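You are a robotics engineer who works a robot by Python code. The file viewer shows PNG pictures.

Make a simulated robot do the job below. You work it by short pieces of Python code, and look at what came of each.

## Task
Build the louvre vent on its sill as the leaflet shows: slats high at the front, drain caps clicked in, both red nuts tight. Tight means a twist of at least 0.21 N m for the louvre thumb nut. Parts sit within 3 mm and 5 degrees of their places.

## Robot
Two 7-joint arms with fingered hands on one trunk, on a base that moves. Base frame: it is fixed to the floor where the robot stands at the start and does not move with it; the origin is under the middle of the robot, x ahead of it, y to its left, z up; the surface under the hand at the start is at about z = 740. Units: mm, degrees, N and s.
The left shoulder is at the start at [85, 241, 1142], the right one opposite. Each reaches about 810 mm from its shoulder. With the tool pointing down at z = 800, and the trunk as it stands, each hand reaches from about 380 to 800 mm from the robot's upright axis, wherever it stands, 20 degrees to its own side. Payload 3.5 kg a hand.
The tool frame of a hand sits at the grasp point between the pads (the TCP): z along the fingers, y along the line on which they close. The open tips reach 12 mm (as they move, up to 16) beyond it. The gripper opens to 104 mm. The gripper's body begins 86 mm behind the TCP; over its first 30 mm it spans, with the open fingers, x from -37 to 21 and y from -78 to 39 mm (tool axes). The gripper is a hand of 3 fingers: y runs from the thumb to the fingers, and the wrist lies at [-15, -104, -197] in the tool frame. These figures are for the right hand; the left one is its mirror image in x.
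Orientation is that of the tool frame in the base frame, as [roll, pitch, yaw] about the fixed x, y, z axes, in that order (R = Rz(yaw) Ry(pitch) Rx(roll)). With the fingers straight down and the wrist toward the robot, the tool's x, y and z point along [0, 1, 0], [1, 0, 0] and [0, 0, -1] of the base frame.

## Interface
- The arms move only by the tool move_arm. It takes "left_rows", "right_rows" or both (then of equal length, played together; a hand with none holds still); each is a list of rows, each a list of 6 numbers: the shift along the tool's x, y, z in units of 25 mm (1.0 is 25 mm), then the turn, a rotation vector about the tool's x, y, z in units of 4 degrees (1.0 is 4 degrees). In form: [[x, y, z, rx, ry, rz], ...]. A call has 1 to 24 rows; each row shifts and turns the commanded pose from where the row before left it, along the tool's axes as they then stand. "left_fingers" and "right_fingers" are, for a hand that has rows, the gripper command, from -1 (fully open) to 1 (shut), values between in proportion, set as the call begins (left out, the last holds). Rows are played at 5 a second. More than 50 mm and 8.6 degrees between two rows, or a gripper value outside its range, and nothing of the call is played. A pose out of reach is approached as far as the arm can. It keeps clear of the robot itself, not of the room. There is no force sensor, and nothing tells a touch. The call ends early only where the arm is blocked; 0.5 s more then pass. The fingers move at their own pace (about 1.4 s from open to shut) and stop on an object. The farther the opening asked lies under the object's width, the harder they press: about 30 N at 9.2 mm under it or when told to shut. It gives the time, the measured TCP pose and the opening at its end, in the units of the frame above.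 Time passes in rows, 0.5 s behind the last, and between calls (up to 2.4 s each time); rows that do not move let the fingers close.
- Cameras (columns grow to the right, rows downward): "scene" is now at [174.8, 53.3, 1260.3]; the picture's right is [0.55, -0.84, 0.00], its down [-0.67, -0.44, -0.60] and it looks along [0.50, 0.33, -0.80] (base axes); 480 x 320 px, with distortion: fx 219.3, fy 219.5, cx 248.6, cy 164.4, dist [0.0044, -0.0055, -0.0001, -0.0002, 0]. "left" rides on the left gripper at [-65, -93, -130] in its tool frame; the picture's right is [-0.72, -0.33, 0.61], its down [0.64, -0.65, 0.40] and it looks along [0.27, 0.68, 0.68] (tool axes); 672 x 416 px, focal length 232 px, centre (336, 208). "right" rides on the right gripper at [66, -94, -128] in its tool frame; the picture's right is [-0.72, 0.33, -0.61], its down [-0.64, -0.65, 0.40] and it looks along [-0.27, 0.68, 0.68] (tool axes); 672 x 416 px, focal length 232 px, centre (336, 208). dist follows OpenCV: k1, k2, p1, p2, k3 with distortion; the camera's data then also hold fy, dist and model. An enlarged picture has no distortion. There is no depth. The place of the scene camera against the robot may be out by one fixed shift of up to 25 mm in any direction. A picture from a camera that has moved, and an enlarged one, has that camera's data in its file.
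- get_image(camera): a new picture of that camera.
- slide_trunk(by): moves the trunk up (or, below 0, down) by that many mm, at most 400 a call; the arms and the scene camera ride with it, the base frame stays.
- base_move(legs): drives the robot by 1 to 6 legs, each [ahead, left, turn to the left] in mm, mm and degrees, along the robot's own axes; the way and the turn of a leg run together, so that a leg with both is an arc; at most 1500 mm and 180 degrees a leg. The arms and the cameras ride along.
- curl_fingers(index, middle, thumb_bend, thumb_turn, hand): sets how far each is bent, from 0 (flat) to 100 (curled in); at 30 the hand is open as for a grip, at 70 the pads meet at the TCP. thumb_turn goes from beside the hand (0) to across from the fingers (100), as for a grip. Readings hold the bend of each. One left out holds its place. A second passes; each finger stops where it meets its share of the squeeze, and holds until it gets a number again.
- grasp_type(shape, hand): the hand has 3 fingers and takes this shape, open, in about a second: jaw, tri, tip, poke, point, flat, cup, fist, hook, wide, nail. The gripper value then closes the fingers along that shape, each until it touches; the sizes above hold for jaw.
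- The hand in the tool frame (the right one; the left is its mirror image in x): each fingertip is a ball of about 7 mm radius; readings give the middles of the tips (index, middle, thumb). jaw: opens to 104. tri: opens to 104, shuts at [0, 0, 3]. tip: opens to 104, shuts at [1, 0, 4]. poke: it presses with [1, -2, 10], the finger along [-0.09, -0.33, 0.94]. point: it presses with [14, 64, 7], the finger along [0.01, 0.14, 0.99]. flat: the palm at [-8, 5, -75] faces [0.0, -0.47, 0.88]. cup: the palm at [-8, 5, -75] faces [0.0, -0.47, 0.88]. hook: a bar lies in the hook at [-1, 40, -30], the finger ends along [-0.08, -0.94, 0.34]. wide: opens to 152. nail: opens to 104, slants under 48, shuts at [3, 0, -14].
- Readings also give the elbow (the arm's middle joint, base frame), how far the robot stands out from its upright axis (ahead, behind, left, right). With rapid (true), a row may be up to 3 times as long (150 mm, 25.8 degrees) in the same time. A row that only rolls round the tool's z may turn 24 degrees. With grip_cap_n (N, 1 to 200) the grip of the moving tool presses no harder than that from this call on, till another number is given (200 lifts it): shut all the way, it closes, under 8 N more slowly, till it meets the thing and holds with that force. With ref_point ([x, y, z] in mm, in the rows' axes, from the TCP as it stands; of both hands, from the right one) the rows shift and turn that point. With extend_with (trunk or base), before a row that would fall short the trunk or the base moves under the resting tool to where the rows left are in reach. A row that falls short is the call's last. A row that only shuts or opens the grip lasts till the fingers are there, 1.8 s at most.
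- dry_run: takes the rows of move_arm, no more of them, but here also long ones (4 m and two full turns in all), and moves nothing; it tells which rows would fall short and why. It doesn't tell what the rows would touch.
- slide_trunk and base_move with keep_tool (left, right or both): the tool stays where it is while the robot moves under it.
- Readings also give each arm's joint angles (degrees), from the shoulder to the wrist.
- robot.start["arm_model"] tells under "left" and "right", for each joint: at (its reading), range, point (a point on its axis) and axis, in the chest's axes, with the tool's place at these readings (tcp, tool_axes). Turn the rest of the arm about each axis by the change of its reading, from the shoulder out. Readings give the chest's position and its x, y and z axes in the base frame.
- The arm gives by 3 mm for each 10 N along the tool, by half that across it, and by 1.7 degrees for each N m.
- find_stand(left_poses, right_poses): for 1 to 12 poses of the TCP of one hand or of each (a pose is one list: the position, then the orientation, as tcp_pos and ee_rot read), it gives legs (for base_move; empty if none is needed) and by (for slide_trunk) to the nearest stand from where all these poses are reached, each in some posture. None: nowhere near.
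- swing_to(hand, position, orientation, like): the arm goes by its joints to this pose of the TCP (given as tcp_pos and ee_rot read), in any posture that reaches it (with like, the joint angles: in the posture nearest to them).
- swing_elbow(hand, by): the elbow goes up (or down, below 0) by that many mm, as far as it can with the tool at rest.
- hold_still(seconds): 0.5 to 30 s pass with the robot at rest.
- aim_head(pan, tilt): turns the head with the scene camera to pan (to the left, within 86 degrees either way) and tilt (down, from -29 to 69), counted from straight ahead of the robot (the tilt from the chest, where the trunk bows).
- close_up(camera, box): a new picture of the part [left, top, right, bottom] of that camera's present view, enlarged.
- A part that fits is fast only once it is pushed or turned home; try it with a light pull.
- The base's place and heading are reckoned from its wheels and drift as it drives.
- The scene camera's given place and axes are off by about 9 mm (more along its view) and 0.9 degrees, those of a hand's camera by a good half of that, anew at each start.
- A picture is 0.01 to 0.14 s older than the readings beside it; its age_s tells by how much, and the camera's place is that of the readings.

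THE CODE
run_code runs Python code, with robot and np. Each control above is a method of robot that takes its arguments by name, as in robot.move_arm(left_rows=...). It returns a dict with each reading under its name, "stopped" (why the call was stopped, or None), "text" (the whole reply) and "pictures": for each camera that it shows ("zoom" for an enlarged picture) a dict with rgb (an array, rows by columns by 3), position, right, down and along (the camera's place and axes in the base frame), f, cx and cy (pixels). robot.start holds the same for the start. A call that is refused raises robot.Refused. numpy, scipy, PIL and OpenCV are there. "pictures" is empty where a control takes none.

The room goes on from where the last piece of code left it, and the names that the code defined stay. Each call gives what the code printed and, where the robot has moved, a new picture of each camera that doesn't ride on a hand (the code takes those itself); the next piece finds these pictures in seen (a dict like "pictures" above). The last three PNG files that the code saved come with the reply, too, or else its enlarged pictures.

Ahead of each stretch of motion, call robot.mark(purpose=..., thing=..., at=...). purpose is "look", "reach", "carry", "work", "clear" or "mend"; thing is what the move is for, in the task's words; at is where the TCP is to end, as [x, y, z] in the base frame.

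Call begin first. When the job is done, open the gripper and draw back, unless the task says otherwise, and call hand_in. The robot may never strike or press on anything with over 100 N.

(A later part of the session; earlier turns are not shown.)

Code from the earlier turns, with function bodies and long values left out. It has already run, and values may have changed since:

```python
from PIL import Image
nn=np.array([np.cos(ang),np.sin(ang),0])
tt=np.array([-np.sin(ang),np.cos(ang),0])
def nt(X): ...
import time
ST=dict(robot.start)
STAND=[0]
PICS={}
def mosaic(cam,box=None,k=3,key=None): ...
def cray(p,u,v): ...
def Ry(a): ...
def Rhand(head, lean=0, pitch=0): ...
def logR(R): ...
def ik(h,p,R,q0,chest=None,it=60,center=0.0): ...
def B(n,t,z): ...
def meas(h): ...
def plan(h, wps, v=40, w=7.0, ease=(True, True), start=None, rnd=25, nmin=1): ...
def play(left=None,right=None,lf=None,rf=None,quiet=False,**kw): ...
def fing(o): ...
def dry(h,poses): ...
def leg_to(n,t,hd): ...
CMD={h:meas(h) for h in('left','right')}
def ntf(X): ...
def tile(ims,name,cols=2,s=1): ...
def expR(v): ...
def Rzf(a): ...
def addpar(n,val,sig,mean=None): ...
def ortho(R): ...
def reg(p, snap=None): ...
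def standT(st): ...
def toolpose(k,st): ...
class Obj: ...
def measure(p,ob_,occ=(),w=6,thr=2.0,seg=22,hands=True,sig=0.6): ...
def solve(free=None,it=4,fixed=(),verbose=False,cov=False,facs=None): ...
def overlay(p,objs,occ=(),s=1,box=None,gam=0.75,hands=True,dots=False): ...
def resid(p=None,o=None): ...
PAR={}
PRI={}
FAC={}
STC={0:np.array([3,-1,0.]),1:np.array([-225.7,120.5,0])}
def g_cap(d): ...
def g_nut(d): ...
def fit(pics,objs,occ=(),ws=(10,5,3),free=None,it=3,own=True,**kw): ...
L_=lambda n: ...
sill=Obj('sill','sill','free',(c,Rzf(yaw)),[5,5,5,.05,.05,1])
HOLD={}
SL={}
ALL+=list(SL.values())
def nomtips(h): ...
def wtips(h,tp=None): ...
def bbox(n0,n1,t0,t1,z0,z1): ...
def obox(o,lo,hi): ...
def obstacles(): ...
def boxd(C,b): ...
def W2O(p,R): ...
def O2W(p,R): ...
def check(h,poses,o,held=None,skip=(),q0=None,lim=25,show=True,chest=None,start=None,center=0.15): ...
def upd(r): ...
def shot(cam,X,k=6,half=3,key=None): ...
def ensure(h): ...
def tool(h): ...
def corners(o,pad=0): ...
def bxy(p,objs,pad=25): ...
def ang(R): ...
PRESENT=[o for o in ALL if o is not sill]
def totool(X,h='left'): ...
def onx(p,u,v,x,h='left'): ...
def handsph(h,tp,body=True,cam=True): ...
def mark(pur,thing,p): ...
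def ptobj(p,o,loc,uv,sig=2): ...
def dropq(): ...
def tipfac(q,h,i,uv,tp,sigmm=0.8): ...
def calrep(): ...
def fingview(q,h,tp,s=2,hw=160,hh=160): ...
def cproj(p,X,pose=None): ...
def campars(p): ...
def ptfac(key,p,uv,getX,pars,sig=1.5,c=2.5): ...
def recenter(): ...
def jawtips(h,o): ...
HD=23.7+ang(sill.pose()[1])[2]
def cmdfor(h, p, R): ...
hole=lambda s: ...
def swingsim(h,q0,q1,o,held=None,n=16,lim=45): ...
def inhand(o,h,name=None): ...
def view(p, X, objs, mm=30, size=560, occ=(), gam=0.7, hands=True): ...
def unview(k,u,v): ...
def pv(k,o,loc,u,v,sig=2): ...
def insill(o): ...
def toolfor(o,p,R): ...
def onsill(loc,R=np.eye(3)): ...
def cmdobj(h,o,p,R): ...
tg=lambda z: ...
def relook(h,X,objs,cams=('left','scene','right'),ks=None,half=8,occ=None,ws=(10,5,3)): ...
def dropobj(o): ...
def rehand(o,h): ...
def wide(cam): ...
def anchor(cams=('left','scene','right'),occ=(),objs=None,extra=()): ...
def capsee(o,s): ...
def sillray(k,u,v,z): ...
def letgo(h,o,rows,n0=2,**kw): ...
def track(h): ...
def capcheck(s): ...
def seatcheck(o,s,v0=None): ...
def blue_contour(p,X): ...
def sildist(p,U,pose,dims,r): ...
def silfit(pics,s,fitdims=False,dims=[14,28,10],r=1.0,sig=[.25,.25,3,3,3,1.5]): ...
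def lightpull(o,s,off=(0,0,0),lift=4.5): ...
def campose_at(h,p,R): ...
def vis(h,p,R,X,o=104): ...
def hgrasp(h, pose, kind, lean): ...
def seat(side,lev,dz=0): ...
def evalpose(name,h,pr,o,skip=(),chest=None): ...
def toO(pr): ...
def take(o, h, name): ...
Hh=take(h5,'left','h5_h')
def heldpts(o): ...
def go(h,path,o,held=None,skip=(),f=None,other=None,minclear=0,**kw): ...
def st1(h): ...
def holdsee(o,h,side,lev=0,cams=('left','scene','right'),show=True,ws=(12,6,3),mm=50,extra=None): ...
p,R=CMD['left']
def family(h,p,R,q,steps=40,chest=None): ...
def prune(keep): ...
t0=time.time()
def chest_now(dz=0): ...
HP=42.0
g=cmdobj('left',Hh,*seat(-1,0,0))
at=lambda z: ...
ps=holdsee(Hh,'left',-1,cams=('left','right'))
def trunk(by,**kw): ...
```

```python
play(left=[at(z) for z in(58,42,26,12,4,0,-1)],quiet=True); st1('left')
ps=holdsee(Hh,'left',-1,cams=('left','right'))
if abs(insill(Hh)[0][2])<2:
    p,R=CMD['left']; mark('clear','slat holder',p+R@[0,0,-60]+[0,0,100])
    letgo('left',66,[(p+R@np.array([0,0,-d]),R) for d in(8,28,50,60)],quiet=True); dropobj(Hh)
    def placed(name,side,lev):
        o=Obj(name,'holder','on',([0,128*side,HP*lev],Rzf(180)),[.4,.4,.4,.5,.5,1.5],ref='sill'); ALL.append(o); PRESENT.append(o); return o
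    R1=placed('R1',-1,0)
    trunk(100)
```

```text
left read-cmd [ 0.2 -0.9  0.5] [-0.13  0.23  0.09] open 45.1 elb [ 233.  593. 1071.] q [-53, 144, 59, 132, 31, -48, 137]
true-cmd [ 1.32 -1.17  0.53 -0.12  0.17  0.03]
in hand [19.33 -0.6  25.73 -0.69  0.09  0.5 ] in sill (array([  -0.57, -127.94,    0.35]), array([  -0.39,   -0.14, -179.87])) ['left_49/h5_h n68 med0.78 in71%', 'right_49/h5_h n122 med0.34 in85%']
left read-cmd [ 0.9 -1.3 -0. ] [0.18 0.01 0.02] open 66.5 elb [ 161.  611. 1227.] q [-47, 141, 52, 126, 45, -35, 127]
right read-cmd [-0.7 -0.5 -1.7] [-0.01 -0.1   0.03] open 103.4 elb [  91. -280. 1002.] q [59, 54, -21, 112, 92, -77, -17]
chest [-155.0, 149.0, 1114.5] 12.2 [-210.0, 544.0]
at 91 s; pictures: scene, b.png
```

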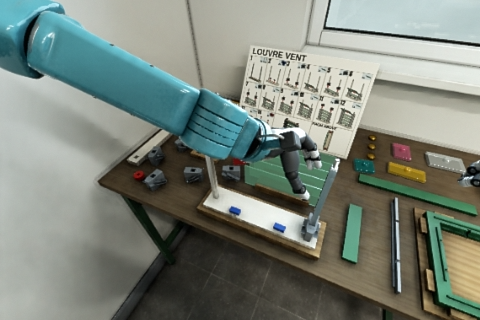

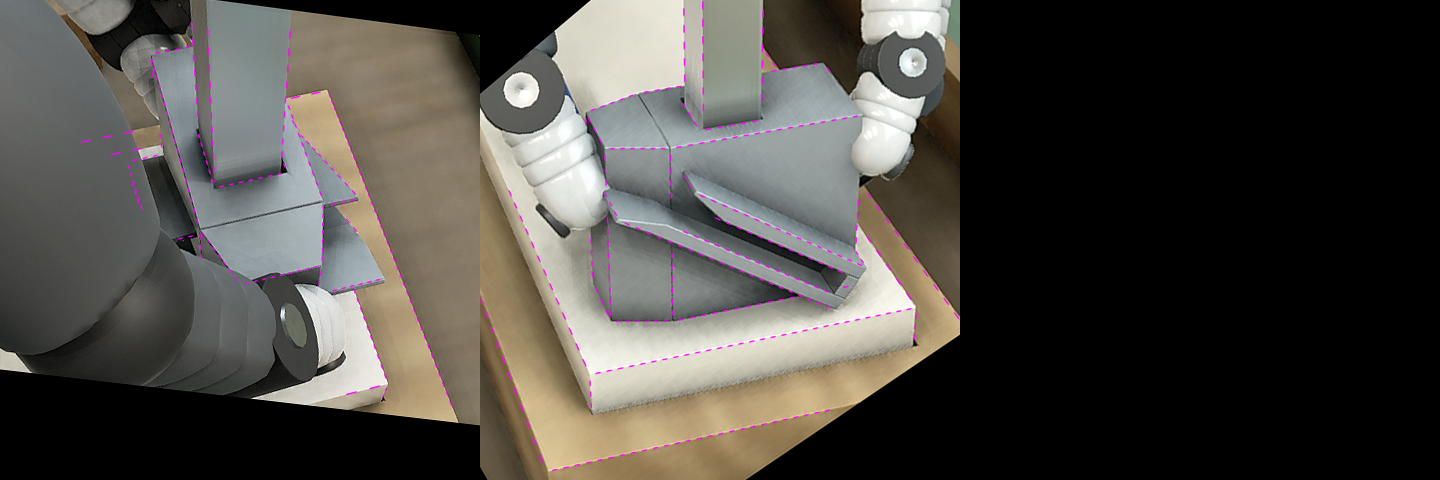

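```python
h6=HOLD['h6']; G=hgrasp('left',h6.pose(),'end',-30)
def sing(h,poses):
    c=chest_now(); S=c[0]+c[1]@np.array([20,543.5 if h=='left' else -543.5,0]); s=1 if h=='right' else -1
    return [int(np.linalg.norm(p+R@np.array([-15*s,-104,-197])-S)) for p,R in poses]
p,R=CMD['left']; print(nt(p))
path=plan('left',[(B(290,350,945),R),(B(272,450,935),R),(B(285,560,915),G[1]),(B(315,640,870),G[1])])
rest=plan('left',[(G[0]+[0,0,45],G[1]),(G[0]+[0,0,20],G[1])],start=path[-1])+[(G[0]+[0,0,7],G[1]),G]
print(sing('left',path+rest)); check('left',path+rest,62,skip=('h6',)); print(dry('left',path+rest))
```

```text
[347. 248. 951.]
[459, 428, 392, 357, 327, 299, 278, 269, 264, 267, 277, 289, 296, 305, 324, 342, 348, 354, 357]
left 19 rows; ikerr 0.1; margin 4 (j4 row 3); q [20, 66, -10, 72, 111, -58, -25] elb [-15, 712, 988]; wall 13(forearm,17), postL 14(finger,5), table 16(finger,18)
every row is in reach
left fingertips at the last pose, as now bent (base frame): [[79.0, 754.0, 773.0], [75.0, 769.0, 764.0], [0.0, 737.0, 771.0]]
at 91 s; pictures: scene
```

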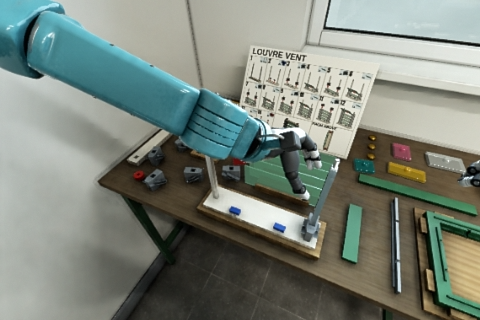

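```python
G=hgrasp('left',h6.pose(),'end',-26)
path=plan('left',[(B(290,350,945),R),(B(268,450,935),R),(B(283,560,915),G[1]),(B(315,640,870),G[1]),(G[0]+[0,0,45],G[1])])
mark('reach','slat holder',G[0])
go('left',path,63,f=fing(62)); st1('left'); print(ST['stands out'])
rest=[(G[0]+[0,0,z],G[1]) for z in(36,20,7,0)]
check('left',rest,62,skip=('h6',)); print(dry('left',rest))
```

```text
left 14 rows; ikerr 0.0; margin 4 (j4 row 3); q [42, 84, -47, 81, 129, -44, -26] elb [-16, 737, 1074]; postL 16(finger,5), h6 23(finger,13), wall 25(forearm,13)
left read-cmd [ 0.6 -1.6  0.2] [ 0.03 -0.09 -0.02] open 62.2 elb [ -28.  723. 1009.] q [15, 70, -2, 82, 105, -58, -16]
[565.0, 240.0, 643.0, 554.0]
left 4 rows; ikerr 0.0; margin 50 (j6 row 3); q [17, 57, 5, 76, 93, -65, -20] elb [-19, 694, 954]; table 17(finger,3), wall 25(forearm,0)
every row is in reach
left fingertips at the last pose, as now bent (base frame): [[77.0, 754.0, 772.0], [72.0, 768.0, 765.0], [1.0, 737.0, 770.0]]
at 94 s; pictures: scene
```

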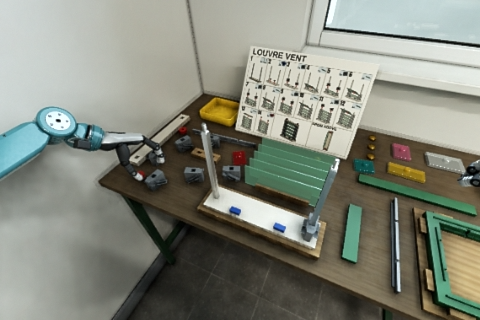

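```python
s_=open('lib3.py').read(); i=s_.index('def check('); j=s_.index('_upd0=upd'); exec(s_[i:j].replace('[48,45,58,58]','[57,45,58,58]').replace('center=0.15','center=0.4'))
def go(h,path,o,held=None,skip=(),f=None,other=None,minclear=0,flip=False,**kw):
    q,best=check(h,path,o,held,skip); t=dry(h,path); sg=min(sing(h,path))
    bad={k:v for k,v in best.items() if v[0]<minclear}
    if not t.startswith('every') or bad or ((q[1]>97 or sg<312) and not flip): print(t,bad,'sing',sg); raise RuntimeError('not played')
    a={h:path,h[0]+'f':f}
    if other: a.update(other)
    r=play(**a,quiet=True,**kw); st1(h); return r
def grip(h,o,name,cap=16):
    play(**{h:[CMD[h]]*3,h[0]+'f':1},grip_cap_n=cap,quiet=True); print('opening',ST[h+'_opening'],ST[h+'_fingertips'])
    pw=wide(h); fit([pw],[x for x in ALL if x is not o and x.geo!='cap'],[o],ws=(6,3),free=[pw['d']],seg=30); track(h)
    Hh=take(o,h,name); pl=shot(h,corners(Hh),5 if o.geo!='slat' and o.geo!='bar' else 3,6); fit([pl],[Hh],ALL,ws=(12,6,3),seg=14); print(PAR[Hh.pn],ntf(Hh.pose()[0]),ang(Hh.pose()[1]),resid(o=Hh.name))
    tile([view(pl,Hh.pose()[0]+[0,0,22],[Hh],45,500)],'a.png',1); return Hh
play(left=rest,quiet=True); Hh=grip('left',h6,'h6_h')
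T=toolfor(Hh,*seat(1,0,253)); p,R=CMD['left']
path=[(p+[0,0,4],R),(p+[0,0,16],R)]; path+=plan('left',[(p+[0,0,60]+8*nn-5*tt,R),(B(375,590,900),T[1]),(B(378,540,1030),T[1]),(T[0]+[0,0,25]+25*tt+10*nn,T[1]),(T[0]+[0,0,8],T[1])],start=path[-1],ease=(False,True),v=45)+[T]
print(sing('left',path))
mark('carry','slat holder',toolfor(Hh,*seat(1,0))[0])
if 43<ST['left_opening']<50:
    go('left',path,50,heldpts(Hh),skip=('table',))
    ps=holdsee(Hh,'left',1)
```

```text
opening 45.9 [[-6.1, 30.1, 4.2], [11.3, 30.0, 3.7], [0.6, -31.9, 3.2]]
true-cmd [ 0.78 -1.7  -0.62  0.02 -0.11  0.05]
[15.91 -0.92 27.89 -0.42 -0.6   0.5 ] [336.2 672.4 739.7] [ -0.43  -0.6  173.37] ['left_54/h6_h n111 med0.27 in86%']
[350, 344, 335, 331, 333, 336, 340, 348, 359, 368, 372, 371, 368]
left 13 rows; ikerr 0.0; margin 27 (j4 row 12); q [78, 71, -39, 117, 87, -75, 51] elb [52, 719, 1087]; postL 13(held,12), wall 16(forearm,0)
left read-cmd [ 0.1 -2.2  1.6] [0.19 0.04 0.2 ] open 45.8 elb [  77.  703. 1045.] q [67, 63, -21, 117, 82, -85, 50]
true-cmd [ 0.41 -1.57  0.6   0.14 -0.04  0.26]
in hand [15.59 -0.86 27.81 -0.05  0.01  0.57] in sill (array([ -0.14, 126.21, 253.82]), array([   0.26,    0.7 , -179.66])) ['left_55/h6_h n79 med0.49 in78%', 'scene_55/h6_h n71 med0.31 in85%', 'right_55/h6_h n60 med0.24 in80%']
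at 100 s; pictures: scene, a.png, b.png
```

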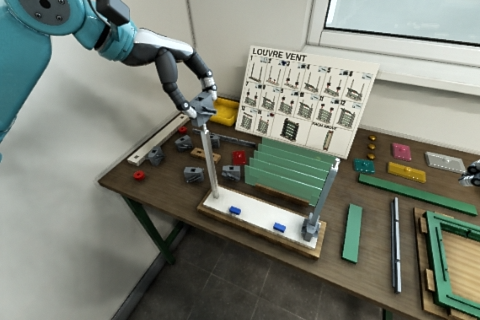

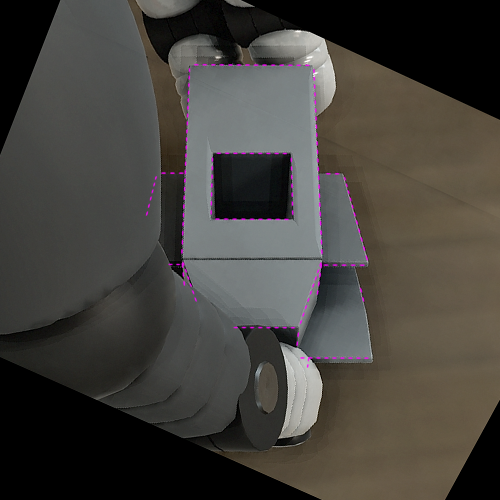

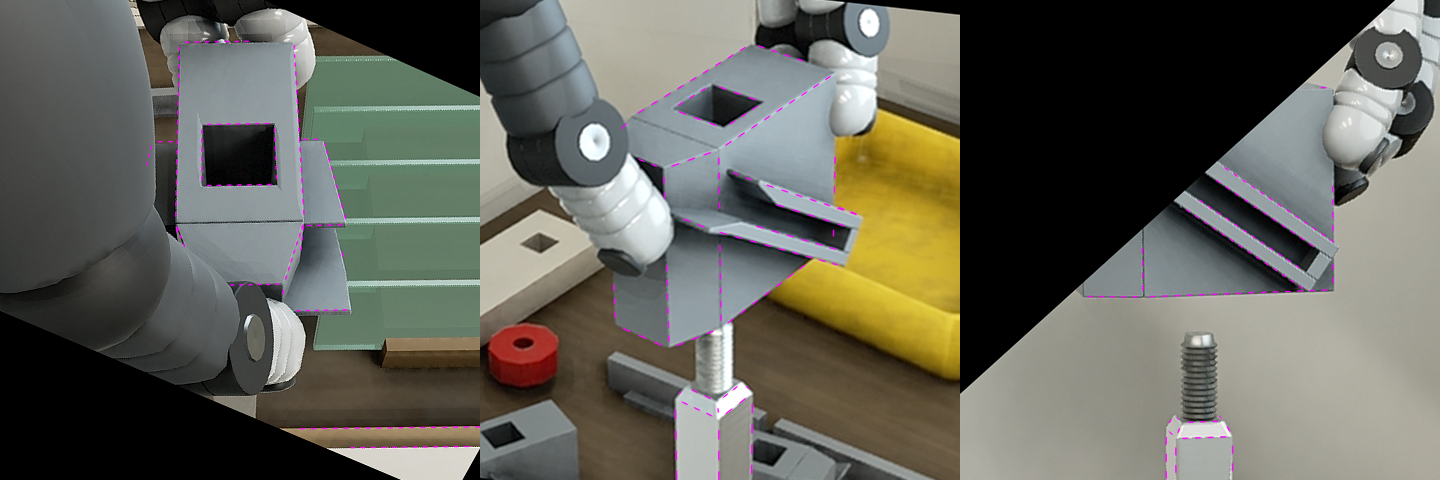

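```python
CMD['left']=(CMD['left'][0]+np.array([.9,-1.2,0]),CMD['left'][1])
def slideon(h,Hh,side,lev,stop=-1.0,o=50):
    g=cmdobj(h,Hh,*seat(side,0,0)); z0=insill(Hh)[0][2]; at=lambda z:(g[0]+[0,0,z],g[1]); zs=HP*lev
    first=[at(z) for z in(max(z0-3,249),246,240,233,227,222,216)]
    rest=plan(h,[at(zs+stop+5)],v=28,start=first[-1])+[at(zs+stop+1.5),at(zs+stop)]
    q,best=check(h,first+rest,o,lim=16); t=dry(h,first+rest)
    if not t.startswith('every') or min(v[0] for v in best.values())<1: print(t); raise RuntimeError('not played')
    play(**{h:first},quiet=True); st1(h)
    if (meas(h)[0]-CMD[h][0])[2]-(tool_off[h][2] if h in tool_off else 0)>3.5: raise RuntimeError('blocked')
    play(**{h:rest},quiet=True); st1(h)
tool_off={}
slideon('left',Hh,1,0)
ps=holdsee(Hh,'left',1)
```

```text
left 19 rows; ikerr 0.0; margin 24 (j4 row 10); q [42, 70, -47, 113, 62, -39, 48] elb [15, 716, 1016]; postL 12(body,11), sill 15(finger,18)
left read-cmd [-1.6 -0.8  0.9] [ 0.04 -0.01  0.08] open 45.8 elb [  60.  706. 1035.] q [59, 65, -21, 119, 80, -80, 48]
left read-cmd [-0.6  0.7  2.8] [-0.08 -0.25 -0.03] open 45.4 elb [  1. 704. 973.] q [27, 63, -26, 114, 61, -48, 41]
true-cmd [-0.69  0.02  1.87  0.1  -0.26  0.1 ]
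in hand [15.84 -1.01 27.66 -0.57  0.06  0.64] in sill (array([ -0.07, 128.66,   0.28]), array([ -0.4 ,   0.24, 179.9 ])) ['left_57/h6_h n68 med0.63 in76%', 'scene_57/h6_h n43 med0.28 in81%', 'right_57/h6_h n84 med0.39 in87%']
at 105 s; pictures: scene, b.png
```

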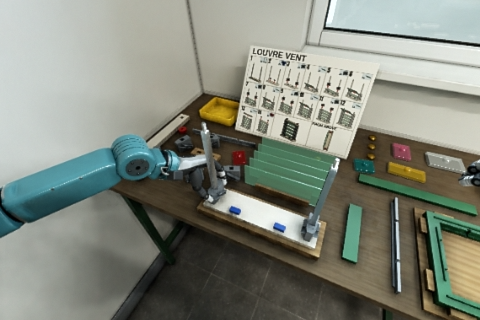

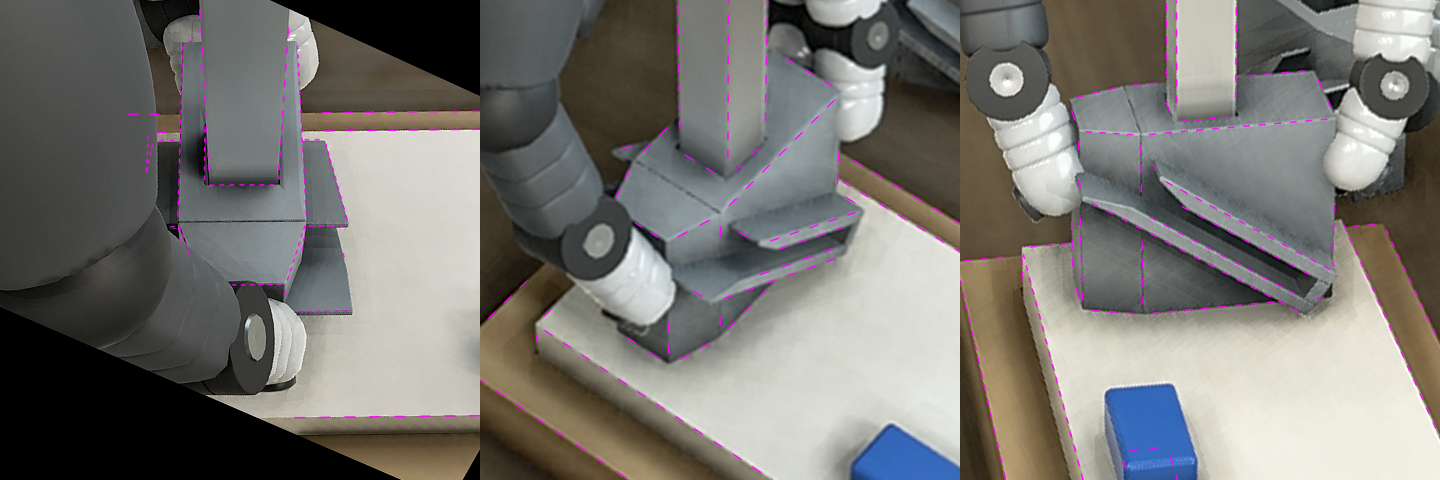

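```python
o_,R_=toolpose('d_left_4',1)
for nme,uv in(('PIP',(391,264)),('DIP',(371,314)),('thumbIP',(153,354))):
    c,d=cray(PICS['C_r'],*uv); c=(c-o_)@R_; d=d@R_; x=-17 if nme!='thumbIP' else -10; print(nme,(c+d*(x-c[0])/d[0]).round(1))
p_=ps[2]; pH,RH=Hh.pose()
def hray(k,u,v,y):
    p_,uv=unview(k,u,v); o,d=cray(p_,*uv); o=(o-pH)@RH; d=d@RH; X=o+d*(y-o[1])/d[1]; ca,sa=np.cos(np.radians(35)),np.sin(np.radians(35)); return np.array([X[0]*ca+(X[2]-21)*sa,-X[0]*sa+(X[2]-21)*ca]).round(1)
tile([view(p_,pH+RH@[-10,19,12],[],22,700)],'b.png',1)
def slatseat(lev,s=0,v=0,t=0):
    Rr=Ry(-55); return onsill(np.array([0,t,21+HP*lev])+Rr@np.array([v,0,-24+s]),Rr)
def sgrasp(pose,lean=-10,depth=18):
    p,R=pose; Rt=R@Rhand(0,lean); return p+R@np.array([0,0,PAR['g_slat'][2]-depth])-Rt@np.array([0.5,0,3.3]),Rt
for i in range(5): print(ntf(SL[i].pose()[0]),ang(SL[i].pose()[1]))
print(PAR['g_slat'])
```

```text
PIP [-17.   35.3 -34.7]
DIP [-17.   26.5 -13.9]
thumbIP [-10.  -32.5 -19.6]
[445.9 309.5 745.8] [-0.01 -0.18 -0.56]
[479.7 309.  745.7] [-0.02 -0.05 -0.54]
[514.  308.6 745.6] [-0.   -0.21 -0.46]
[547.8 308.2 745.6] [ 0.04 -0.16 -0.51]
[581.9 307.9 745.7] [ 0.03 -0.2  -0.51]
[  3.65 232.03  74.56]
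at 105 s; pictures: b.png
```

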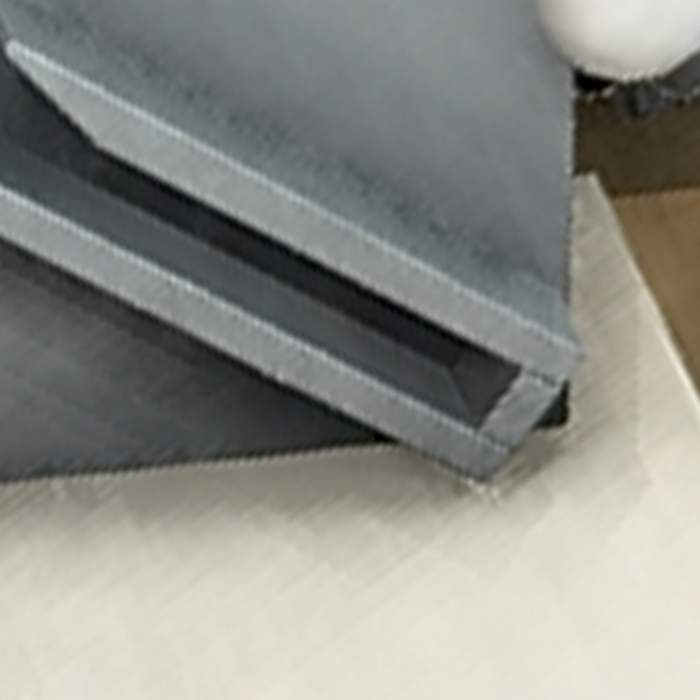

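```python
print('stop',hray(-1,523,366,19),hray(-1,480,433,19),'tip up',hray(-1,12,44,19),hray(-1,100,146,19))
dropobj(Hh); L1=placed('L1',1,0)
s1=SL[0]; G=sgrasp(s1.pose()); p,R=CMD['left']
out=[(p+R@np.array([0,0,-d]),R) for d in(0,0,8,28,50)]
app=plan('left',[(B(300,505,862),R),(B(272,450,868),R),(B(285,365,872),Rhand(HD,-15)),(B(345,322,875),G[1]),(G[0]+[0,0,60]-15*nn,G[1]),(G[0]+[0,0,28],G[1])],start=out[-1],ease=(False,True))+[(G[0]+[0,0,z],G[1]) for z in(16,6,0)]
q,_=check('left',out,64); q,_=check('left',app[:6],40,q0=q,start=out[-1]); q,_=check('left',app[6:],12,q0=q,start=app[5],skip=('slat1',)); print(dry('left',out+app),sing('left',out+app))
Sh=Obj('tmp','slat','hand',(G[1].T@(s1.pose()[0]-G[0]),G[1].T@s1.pose()[1]),ref=(ensure('left'),1))
def slatpath(Sh,lev,start,zt_=None):
    # from the rack, between the posts, to the mouth of the slots
    top=max(70,HP*(lev+1)+18)
    def P(n,t,z,yaw,pit): return toolfor(Sh,*onsill([n,t,z],Rzf(yaw)@Ry(-pit)))
    n0=insill(start_obj)[0][0] if False else None
    return P
P_=slatpath(Sh,0,G)
def carry_slat(Sh,lev,G,n0):
    P=slatpath(Sh,lev,G); zb=HP*(lev+1)+16
    up=[(G[0]+[0,0,z],G[1]) for z in(3,10,22)]
    w=[P(n0,-31,25,0,0),P(n0-12,-20,max(62,zb-30),-8,0),P(55,-2,max(62,zb),-24,0),P(0,0,max(62,zb),-26,0),P(-62,0,max(62,zb),-24,8),P(-55,0,max(62,zb)+6,-6,35),toolfor(Sh,*slatseat(lev,66,4)),toolfor(Sh,*slatseat(lev,57))]
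    return up+plan('left',w,start=up[-1],ease=(False,True),rnd=18)
cp=carry_slat(Sh,0,G,insill(s1)[0][0]); ins=[toolfor(Sh,*slatseat(0,s)) for s in(45,30,15,0)]
q2,_=check('left',cp,4,heldpts(Sh),q0=q,start=G,skip=('slat1','rack')); check('left',ins,4,q0=q2,start=cp[-1]); print(sing('left',cp))
print(dry('left',(out+app)[4::2]+[G]+cp[2::2]+ins[-1:]))
```

```text
stop [-23.9   2.7] [-24.3  -2.6] tip up [17.8  6.2] [9.  2.9]
left 5 rows; ikerr 0.0; margin 29 (j4 row 4); q [32, 70, -27, 115, 70, -48, 40] elb [1, 719, 1013]; L1 4(thumb,2), L1_rib 4(thumb,2), postL 12(body,0), sill 15(finger,0), board 25(finger,0)
left 6 rows; ikerr 0.0; margin 4 (j4 row 4); q [55, 48, -48, 135, 39, -88, 70] elb [101, 648, 965]; postL 5(finger,0)
left 8 rows; ikerr 0.0; margin 17 (j4 row 0); q [68, 32, -65, 97, 36, -70, 62] elb [167, 578, 972]; slat2 -3(finger,7), postL 6(forearm,4)
every row is in reach
left fingertips at the last pose, as now bent (base frame): [[312.0, 468.0, 804.0], [306.0, 484.0, 801.0], [254.0, 450.0, 803.0]] [383, 383, 379, 369, 360, 322, 304, 311, 344, 388, 432, 474, 507, 537, 555, 562, 564, 566, 567]
left 19 rows; ikerr 51.2; margin 2 (j4 row 10); q [33, 54, -84, 135, -68, -75, 103] elb [12, 664, 923]; slat2 0(finger,0), R1 1(held,18), L1 1(held,18), postL 7(forearm,3), table 8(held,0), L1_rib 8(held,18), R1_rib 8(held,18), postR 12(held,6), h3_rib 18(held,0), h3 20(held,3)
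left 4 rows; ikerr 0.1; margin 11 (j4 row 0); q [14, 44, -55, 124, -71, -53, 102] elb [-39, 630, 877]; sill 24(thumb,3)
[566, 565, 563, 553, 535, 519, 504, 477, 440, 399, 378, 369, 365, 367, 375, 391, 411, 432, 441]
left hand would fall short: row 14, 15, 16, 17, 18, 19 (row 14: joint 4 at its end (1 is at the shoulder); short by 4.0 mm and 1.0 degrees; another posture of the arm reaches the last pose; with extend_with the robot looks for a place from which the rows are in reach)
left fingertips at the last pose, as now bent (base frame): [[175.0, 443.0, 834.0], [170.0, 459.0, 832.0], [140.0, 435.0, 784.0]]
at 105 s; pictures: scene
```

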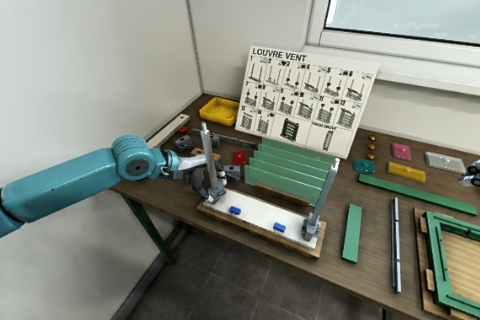

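```python
def chest_at2(n,t,hd=23.3,dz=0):
    c=chest_now(dz); x,y,h=ST['robot x, y, heading']; Rr=Rzf(hd-h); return B(n,t,0)+Rr@(c[0]-np.array([x,y,0])),Rr@c[1]
for st,dz in(((-215,120),0),((-230,110),0),((-215,120),40)):
    ch=chest_at2(*st,dz=dz); print(st,dz)
    a0=(B(285+st[0]+160,520+st[1]-200,860),R); q0=ik('left',*a0,[30,50,-25,110,50,-60,40],ch)[0]
    app=plan('left',[(B(280,365,872),Rhand(HD,-13)),(B(345,322,875),G[1]),(G[0]+[0,0,60]-15*nn,G[1]),(G[0]+[0,0,28],G[1])],start=a0)+[(G[0]+[0,0,z],G[1]) for z in(16,6,0)]
    q,_=check('left',app,12,q0=q0,start=a0,skip=('slat1',),chest=ch,center=.2)
    q2,_=check('left',cp+ins,4,heldpts(Sh),q0=q,start=G,skip=('slat1','rack','L1','R1'),chest=ch,center=.2)
```

```text
(-215, 120) 0
left 12 rows; ikerr 17.1; margin 2 (j2 row 7); q [-64, 145, 46, 87, 61, -26, 82] elb [137, 513, 1154]; slat2 -3(finger,11)
left 23 rows; ikerr 37.9; margin 2 (j1 row 0); q [-64, 145, 11, 123, -39, -89, 158] elb [131, 525, 1143]; slat2 0(finger,0), sill 6(held,22), postR 6(held,22), postL 6(held,20), table 8(held,0), cap2 14(held,20), board 16(held,22), cap1 16(held,20), h3_rib 18(held,0), h3 20(held,3)
(-230, 110) 0
left 12 rows; ikerr 22.1; margin 2 (j2 row 7); q [-64, 145, 45, 84, 65, -23, 78] elb [122, 503, 1153]; slat2 -3(finger,11)
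left 23 rows; ikerr 34.8; margin 2 (j1 row 0); q [-64, 145, 11, 120, -39, -87, 160] elb [116, 515, 1143]; slat2 0(finger,0), sill 6(held,22), postR 6(held,22), postL 6(held,20), table 8(held,0), cap2 14(held,20), board 16(held,22), cap1 16(held,20), h3_rib 18(held,0), h3 20(held,3)
(-215, 120) 40
left 12 rows; ikerr 0.0; margin 22 (j4 row 1); q [61, 29, -51, 73, 40, -58, 37] elb [90, 483, 993]; slat2 -3(finger,11)
left 23 rows; ikerr 0.0; margin 9 (j4 row 14); q [-3, 12, -3, 105, -55, 3, 71] elb [-175, 418, 858]; slat2 0(finger,0), sill 6(held,22), postR 6(held,22), postL 6(held,20), table 8(held,0), cap2 14(held,20), board 16(held,22), cap1 16(held,20), h3_rib 18(held,0), h3 20(held,3)
at 105 s; pictures: none, as the robot has not moved
```

```python
p,R=CMD['left']
path=[(p,R),(p,R),(p+R@np.array([0,0,-7]),R)]
path+=plan('left',[(p+35*tt+[0,0,18],R),(B(325,525,818),Rhand(HD,-20)),(B(285,530,812),Rhand(HD,-10))],start=path[-1],ease=(False,True),rnd=12)
mark('clear','slat holder',path[-1][0])
print(sing('left',path))
go('left',path,64,f=fing(64))
def drive(n,t,hd=23.3,**kw):
    # n,t: wanted true place of the robot along the bench
    tS,RS=standT(STAND[0]); d=RS.T@(B(n,t,0)-tS); old=STAND[0]; x0,y0,h0=ST['robot x, y, heading']
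    yaw_off=np.degrees(np.arctan2(RS[1,0],RS[0,0]))
    rel={h:(Rzf(-h0)@(CMD[h][0]-[x0,y0,0]),Rzf(-h0)@CMD[h][1]) for h in CMD}
    r=upd(robot.base_move(legs=[leg_to(d@nn,d@tt,hd-yaw_off)],**kw))
    if r['stopped']: print('STOPPED',r['stopped'],r['text'])
    x,y,h1=ST['robot x, y, heading']; new=max(STC)+1; STAND[0]=new; STC[new]=np.array([x,y,0.]); dist=np.hypot(x-x0,y-y0)
    b=STC[new]; sh=RS@b+tS-b; addpar('stand%d'%new,[sh[0],sh[1],yaw_off],[2+.02*dist,2+.02*dist,.3+.001*dist])
    for h in CMD:
        CMD[h]=(np.array([x,y,0])+Rzf(h1)@rel[h][0],Rzf(h1)@rel[h][1]); st1(h)
    print('robot',nt(np.array([x,y,0])),h1,ST['stands out'])
mark('reach','glass slat',G[0])
drive(-215,120)
```

```text
[383, 383, 379, 359, 331, 316, 311]
left 7 rows; ikerr 0.0; margin 15 (j4 row 6); q [17, 87, -27, 129, 47, -43, 59] elb [-34, 740, 1086]; L1 4(thumb,2), L1_rib 4(thumb,2), postL 12(body,0), sill 15(finger,0), board 25(finger,0)
every row is in reach
left fingertips at the last pose, as now bent (base frame): [[76.0, 605.0, 810.0], [70.0, 621.0, 807.0], [18.0, 587.0, 810.0]] {} sing 311
Traceback (most recent call last):
  File "code91", line 7, in <module>
    go('left',path,64,f=fing(64))
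    ~~^^^^^^^^^^^^^^^^^^^^^^^^^^^
  File "code86", line 6, in go
    if not t.startswith('every') or bad or ((q[1]>97 or sg<312) and not flip): print(t,bad,'sing',sg); raise RuntimeError('not played')
                                                                                                       ^^^^^^^^^^^^^^^^^^^^^^^^^^^^^^^^
RuntimeError: not played
at 105 s; pictures: scene
```

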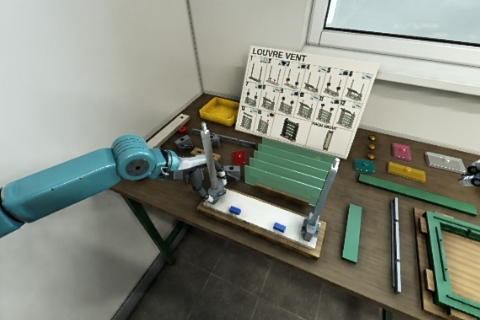

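```python
path=[(p,R),(p,R),(p+R@np.array([0,0,-7]),R)]
path+=plan('left',[(p+35*tt+[0,0,16],R),(B(325,522,815),Rhand(HD,-16)),(B(293,525,810),Rhand(HD,-6))],start=path[-1],ease=(False,True),rnd=12)
mark('clear','slat holder',path[-1][0])
go('left',path,64,f=fing(64))
def drive(n,t,hd=23.3,**kw):
    tS,RS=standT(STAND[0]); d=RS.T@(B(n,t,0)-tS); x0,y0,h0=ST['robot x, y, heading']
    yaw_off=np.degrees(np.arctan2(RS[1,0],RS[0,0]))
    rel={h:(Rzf(-h0)@(CMD[h][0]-[x0,y0,0]),Rzf(-h0)@CMD[h][1]) for h in CMD}
    r=upd(robot.base_move(legs=[leg_to(d@nn,d@tt,hd-yaw_off)],**kw))
    if r['stopped']: print('STOPPED',r['stopped'],r['text'])
    x,y,h1=ST['robot x, y, heading']; new=max(STC)+1; STAND[0]=new; STC[new]=np.array([x,y,0.]); dist=np.hypot(x-x0,y-y0)
    b=STC[new]; sh=RS@b+tS-b; addpar('stand%d'%new,[sh[0],sh[1],yaw_off],[2+.02*dist,2+.02*dist,.3+.001*dist])
    for h in CMD:
        CMD[h]=(np.array([x,y,0])+Rzf(h1)@rel[h][0],Rzf(h1)@rel[h][1]); st1(h)
    print('robot',nt(np.array([x,y,0])),h1,ST['stands out'])
mark('reach','glass slat',G[0])
drive(-215,120)
def relocate(ws=(20,10,5,3),objs=None,box=[150,100,350,260],cams=('left','right')):
    k='stand%d'%STAND[0]; ps=[reg(mosaic('scene',box,4))]+[wide(c) for c in cams]; objs=objs or [o for o in ALL if o.geo not in('cap','nut')]
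    fit(ps[:1],objs,ALL,ws=ws[:2],free=[k],seg=40); fit(ps,objs,ALL,ws=ws[1:],free=[k]+[p['d'] for p in ps],seg=30)
    print(k,PAR[k],[PAR[p['d']].round(1) for p in ps]); return ps
pw=relocate(); track('left'); track('right')
Image.fromarray(overlay(pw[0],ALL,s=1.5)).save('b.png')
```

```text
left 8 rows; ikerr 0.0; margin 14 (j4 row 7); q [23, 81, -29, 130, 44, -53, 57] elb [-26, 734, 1055]; L1 4(thumb,2), L1_rib 4(thumb,2), postL 12(body,0), sill 15(finger,0), board 25(finger,0)
left read-cmd [-2.  -1.1  1.1] [ 0.35 -0.07  0.15] open 62.8 elb [ -29.  735. 1045.] q [16, 79, -22, 130, 44, -55, 55]
left read-cmd [-2.  -2.9  1.5] [ 0.17 -0.14 -0.05] open 62.8 elb [ -82.  653. 1045.] q [16, 79, -22, 130, 44, -55, 55]
right read-cmd [-2.9 -2.  -0.5] [ 0.08 -0.21 -0.07] open 103.4 elb [  32. -358. 1002.] q [59, 54, -21, 112, 93, -77, -17]
robot [-212.  122.    0.] 23.4 [562.0, 240.0, 606.0, 555.0]
stand2 [ 1.38 -0.69  0.07] [array([-0.2, -0.3, -0.4, -0. , -0. , -0. ]), array([ 0.3,  0.1, -1. , -0. ,  0. ,  0. ]), array([-0.2,  0.1, -0.2, -0. ,  0.1,  0.1])]
true-cmd [-1.94 -2.45  0.1   0.1  -0.11 -0.01]
true-cmd [-2.07 -2.58 -0.03  0.06 -0.16 -0.1 ]
at 109 s; pictures: scene, b.png
```

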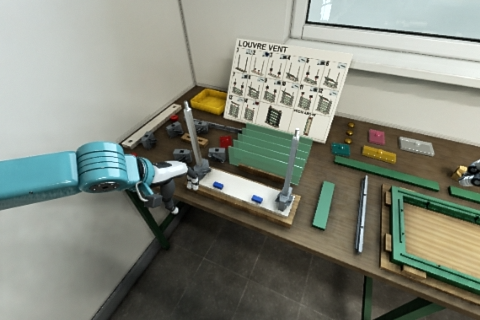

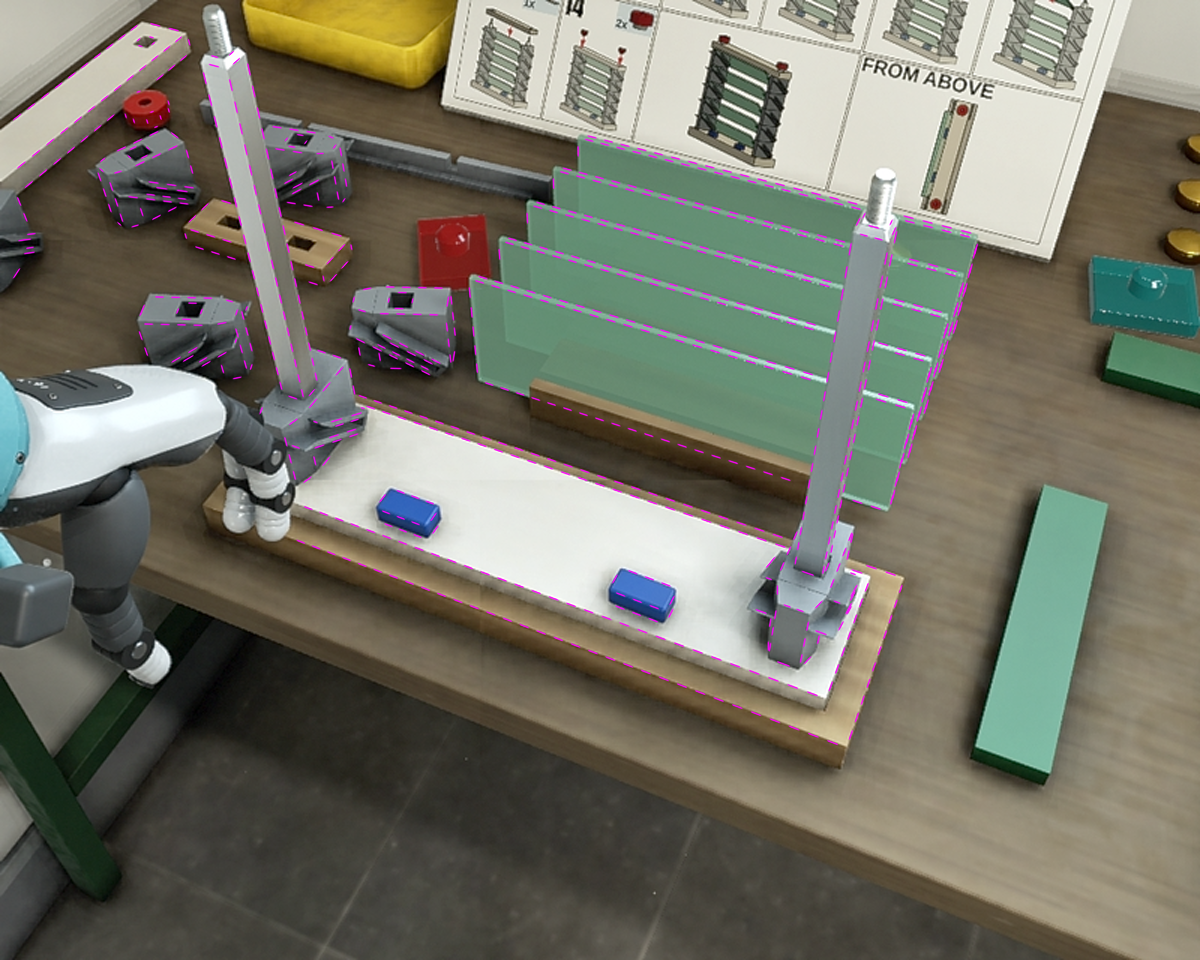

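```python
def syncmd(h,k=0.8):
    o,R=W2O(*tool(h)); CMD[h]=(CMD[h][0]+k*(o-CMD[h][0]),expR(k*np.degrees(logR(R@CMD[h][1].T)))@CMD[h][1])
syncmd('left');syncmd('right')
def OW(l): return [W2O(*x) for x in l]
G=sgrasp(s1.pose()); G=(G[0]-1.0*nn,G[1]); Go=W2O(*G)
app=plan('left',OW([(B(265,385,840),Rhand(HD,-10)),(B(340,335,868),G[1]),(G[0]+[0,0,58]-18*nn+5*tt,G[1]),(G[0]+[0,0,36],G[1])]))+OW([(G[0]+[0,0,28],G[1])])
print(sing('left',app)); 
for c_ in(0,.2,.4): check('left',app,12,center=c_)
print(dry('left',app+[Go]))
```

```text
[335, 353, 380, 413, 447, 481, 516, 541, 552, 553]
left 10 rows; ikerr 0.1; margin 14 (j4 row 0); q [62, 30, -41, 86, 38, -73, 36] elb [104, 492, 952]; slat1 5(finger,9), slat2 13(finger,9)
left 10 rows; ikerr 0.0; margin 14 (j4 row 0); q [67, 34, -51, 86, 44, -68, 42] elb [108, 511, 977]; slat1 5(finger,9), slat2 13(finger,9)
left 10 rows; ikerr 0.0; margin 14 (j4 row 0); q [70, 36, -57, 86, 46, -66, 45] elb [111, 517, 989]; slat1 5(finger,9), slat2 13(finger,9)
every row is in reach
left fingertips at the last pose, as now bent (base frame): [[319.0, 472.0, 804.0], [313.0, 487.0, 801.0], [244.0, 446.0, 803.0]]
at 109 s; pictures: scene
```

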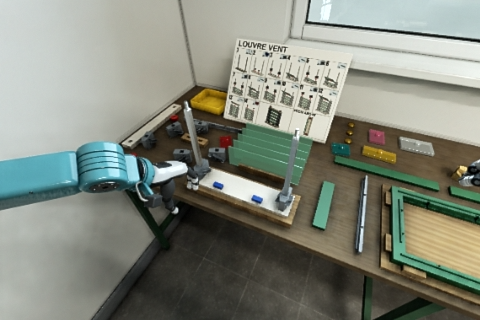

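```python
go('left',app,12,f=fing(13)); print(ST['left_fingertips'])
def slatpre(s):
    pw=wide('left'); pl=shot('left',np.vstack([s.pose()[0]+[0,0,74],s.pose()[0]+s.pose()[1]@[0,-116,74],s.pose()[0]+s.pose()[1]@[0,-116,0]]),4,8); pr=wide('right')
    objs=[o for o in ALL if o.geo not in('cap','nut')]
    fit([pw,pl,pr],objs,ALL,ws=(10,5,3),free=[pw['d'],pr['d']],seg=30); track('left')
    top=s.pose()[0]+s.pose()[1]@[0,0,PAR['g_slat'][2]]; print('slat top in tool',totool(top),resid(p=pl))
    tile([view(pl,top,[s]+[x for x in ALL if x.geo=='slat'],45,600)],'b.png',1)
slatpre(s1)
```

```text
left 10 rows; ikerr 0.0; margin 14 (j4 row 0); q [70, 36, -57, 86, 46, -66, 45] elb [111, 517, 989]; slat1 5(finger,9), slat2 13(finger,9)
left read-cmd [-1.4  1.   0.7] [-0.04 -0.14 -0.02] open 11.8 elb [105. 491. 949.] q [61, 30, -40, 86, 38, -73, 36]
[[-6.5, 13.2, 4.4], [10.8, 14.2, 3.9], [0.6, -13.5, 3.3]]
true-cmd [-0.93 -0.56 -0.63 -0.09 -0.12 -0.  ]
slat top in tool [ 2.3  2.  12.5] ['left_60/slat1 n49 med0.67 in61%', 'left_60/slat2 n27 med0.83 in52%', 'left_60/slat3 n12 med1.19 in50%']
at 112 s; pictures: scene, b.png
```

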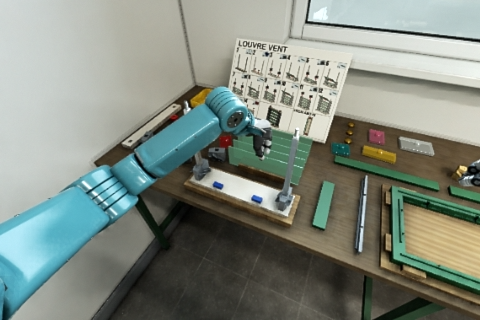

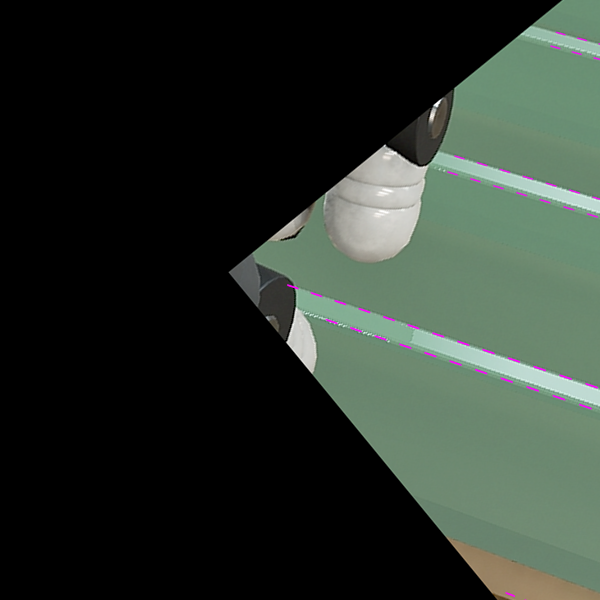

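```python
G=sgrasp(s1.pose()); G=(G[0]-0.6*nn,G[1]); g=cmdfor('left',*G)
play(left=[(g[0]+[0,0,z],g[1]) for z in(22,13,5,0)],quiet=True); st1('left')
play(left=[CMD['left']]*3,lf=1,grip_cap_n=22,quiet=True); print(ST['left_opening'],ST['left_fingertips'])
pw=wide('left'); pr=wide('right'); psn=reg(mosaic('scene',[170,110,330,230],6))
fit([pw,pr,psn],[o for o in ALL if o.geo not in('cap','nut') and o is not s1],[s1],ws=(8,4,3),free=[pw['d'],pr['d'],psn['d']],seg=30); track('left')
n0=insill(s1)[0][0]; Sh=take(s1,'left','slat1_h'); PRI[Sh.pn]=(PAR[Sh.pn].copy(),np.array([1.5,1.5,1.5,2,2,2.]))
fit([pw,pr,psn],[Sh],ALL,ws=(6,3),seg=30); print(PAR[Sh.pn],ntf(Sh.pose()[0]),ang(Sh.pose()[1]),resid(o=Sh.name))
def carry_slat(Sh,lev,n0):
    P=lambda n,t,z,yaw,pit:W2O(*toolfor(Sh,*onsill([n,t,z],Rzf(yaw)@Ry(-pit)))); zb=max(66,HP*(lev+1)+16); p,R=CMD['left']
    up=[(p+[0,0,z],R) for z in(3,11,24)]
    w=[P(n0,-31,max(30,zb-45),0,0),P(n0-14,-20,zb,-8,0),P(55,-2,zb,-24,0),P(0,0,zb,-26,0),P(-62,0,zb,-24,8),P(-52,0,zb+4,-6,35),W2O(*toolfor(Sh,*slatseat(lev,68,4)))]
    return up+plan('left',w,start=up[-1],ease=(False,True),rnd=18)+[W2O(*toolfor(Sh,*slatseat(lev,60)))]
cp=carry_slat(Sh,0,n0); ins=OW([toolfor(Sh,*slatseat(0,s)) for s in(45,30,15,0)])
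q2,_=check('left',cp,4,heldpts(Sh),skip=('rack',)); check('left',ins,4,q0=q2,start=cp[-1]); print(sing('left',cp)); print(dry('left',cp+ins))
tile([view(pw,tool('left')[0],[Sh],45,500),view(pr,tool('left')[0],[Sh],120,500)],'b.png',2)
```

```text
left read-cmd [-0.7 -0.5  3.4] [-0.07 -0.66  0.05] open 12.0 elb [ 99. 493. 940.] q [59, 29, -40, 84, 36, -69, 36]
0.7 [[-5.9, 6.1, 3.7], [10.1, 7.0, 2.5], [0.2, -6.6, 1.6]]
true-cmd [-0.53  0.02 -0.84 -0.2  -0.16  0.07]
[ 9.67  0.1  59.45  0.22  0.39  0.35] [446.  309.  745.3] [ 0.21  0.21 -0.21] ['left_62/slat1_h n49 med0.35 in78%', 'right_62/slat1_h n11 med1.18 in45%', 'scene_62/slat1_h n32 med0.28 in100%']
left 20 rows; ikerr 4.5; margin 2 (j4 row 14); q [-10, 42, -17, 130, -65, -28, 98] elb [-178, 554, 887]; slat2 0(finger,0), L1 3(held,19), R1 3(held,19), table 7(held,0), L1_rib 10(held,19), R1_rib 10(held,19), postR 12(held,6), postL 13(held,9), h3_rib 18(held,0), h3 21(held,0)
left 4 rows; ikerr 0.0; margin 18 (j4 row 0); q [-3, 25, -11, 116, -61, -11, 87] elb [-163, 484, 839]; sill 24(thumb,3)
[559, 558, 555, 544, 527, 515, 504, 477, 437, 389, 359, 344, 334, 330, 332, 343, 362, 380, 390, 397]
every row is in reach
left fingertips at the last pose, as now bent (base frame): [[161.0, 438.0, 815.0], [157.0, 454.0, 815.0], [151.0, 441.0, 805.0]]
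at 115 s; pictures: scene, b.png
```

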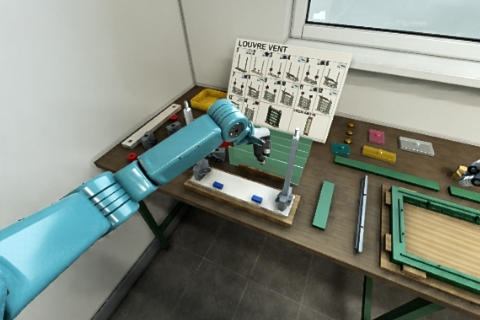

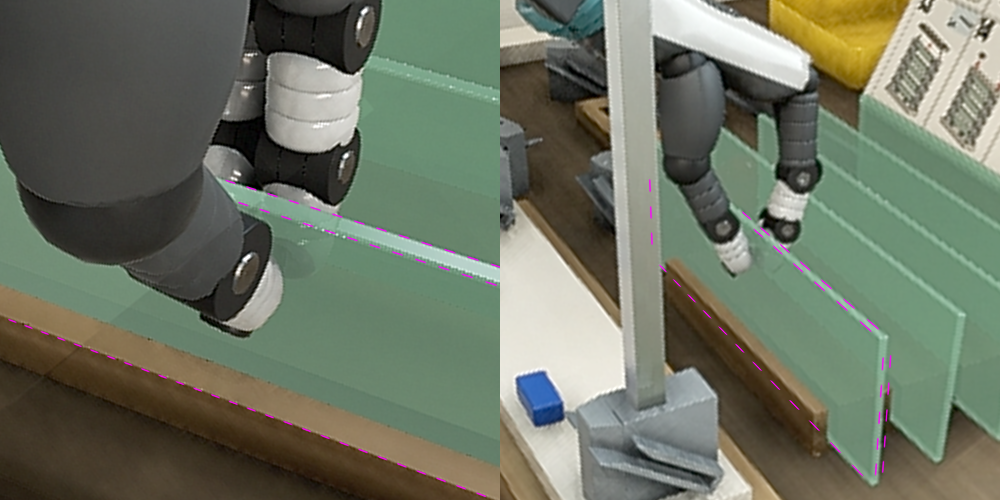

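```python
mark('carry','glass slat',toolfor(Sh,*slatseat(0))[0])
play(left=cp[:4],quiet=True); st1('left')
def slatsee(Sh,ws=(10,5,3),show=True,lev=None):
    rehand(Sh,'left'); PRI[Sh.pn]=(PAR[Sh.pn].copy(),np.array([1.5,2.5,1.5,4,2,2.]))
    V=corners(Sh); ps=[shot('left',V[[0,1,4,5]].tolist()+[tool('left')[0]],3,8),shot('scene',V,6,6),shot('right',V,5,6)]; pw=[wide('left'),reg(mosaic('scene',[150,90,350,260],4)),wide('right')]
    fit(ps+pw,[o for o in ALL if o.geo not in('cap','nut')],[Sh],ws=(8,4,3),free=[p['d'] for p in ps],seg=30); track('left')
    fit(ps,[Sh],ALL,ws=ws,seg=30); print('in hand',PAR[Sh.pn],'in sill',insill(Sh),resid(o=Sh.name))
    if lev is not None:
        p,R=Sh.pose(); ps_,Rs_=slatseat(lev); print('vs seat (v,t,s)',((p-ps_)@Rs_).round(1),np.degrees(logR(Rs_.T@R)).round(2),'lead corners v',[((p+R@[0,y,0]-ps_)@Rs_).round(1) for y in(116,-116)])
    if show:
        c=Sh.pose()[0]+Sh.pose()[1]@[0,0,35]; r=Sh.pose()[0]+Sh.pose()[1]@[0,-110,25]
        tile([view(ps[0],r,[Sh],60,500,occ=ALL),view(ps[1],c,[Sh],135,500,occ=ALL),view(ps[2],r,[Sh],60,500,occ=ALL)],'b.png',3)
    return ps
ps=slatsee(Sh)
```

```text
left read-cmd [-1.1  1.  -0. ] [0.09 0.01 0.01] open 0.8 elb [110. 500. 969.] q [65, 32, -40, 88, 42, -76, 35]
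true-cmd [-1.53  0.95 -0.88  0.13  0.07  0.07]
in hand [10.3  -2.22 59.14  0.35  2.72  0.58] in sill (array([ 90.51, -25.92,  36.65]), array([ 0.28,  2.34, -1.4 ])) ['left_63/slat1_h n50 med0.40 in74%', 'scene_63/slat1_h n45 med0.31 in84%', 'right_63/slat1_h n24 med0.14 in88%']
at 116 s; pictures: scene, b.png
```

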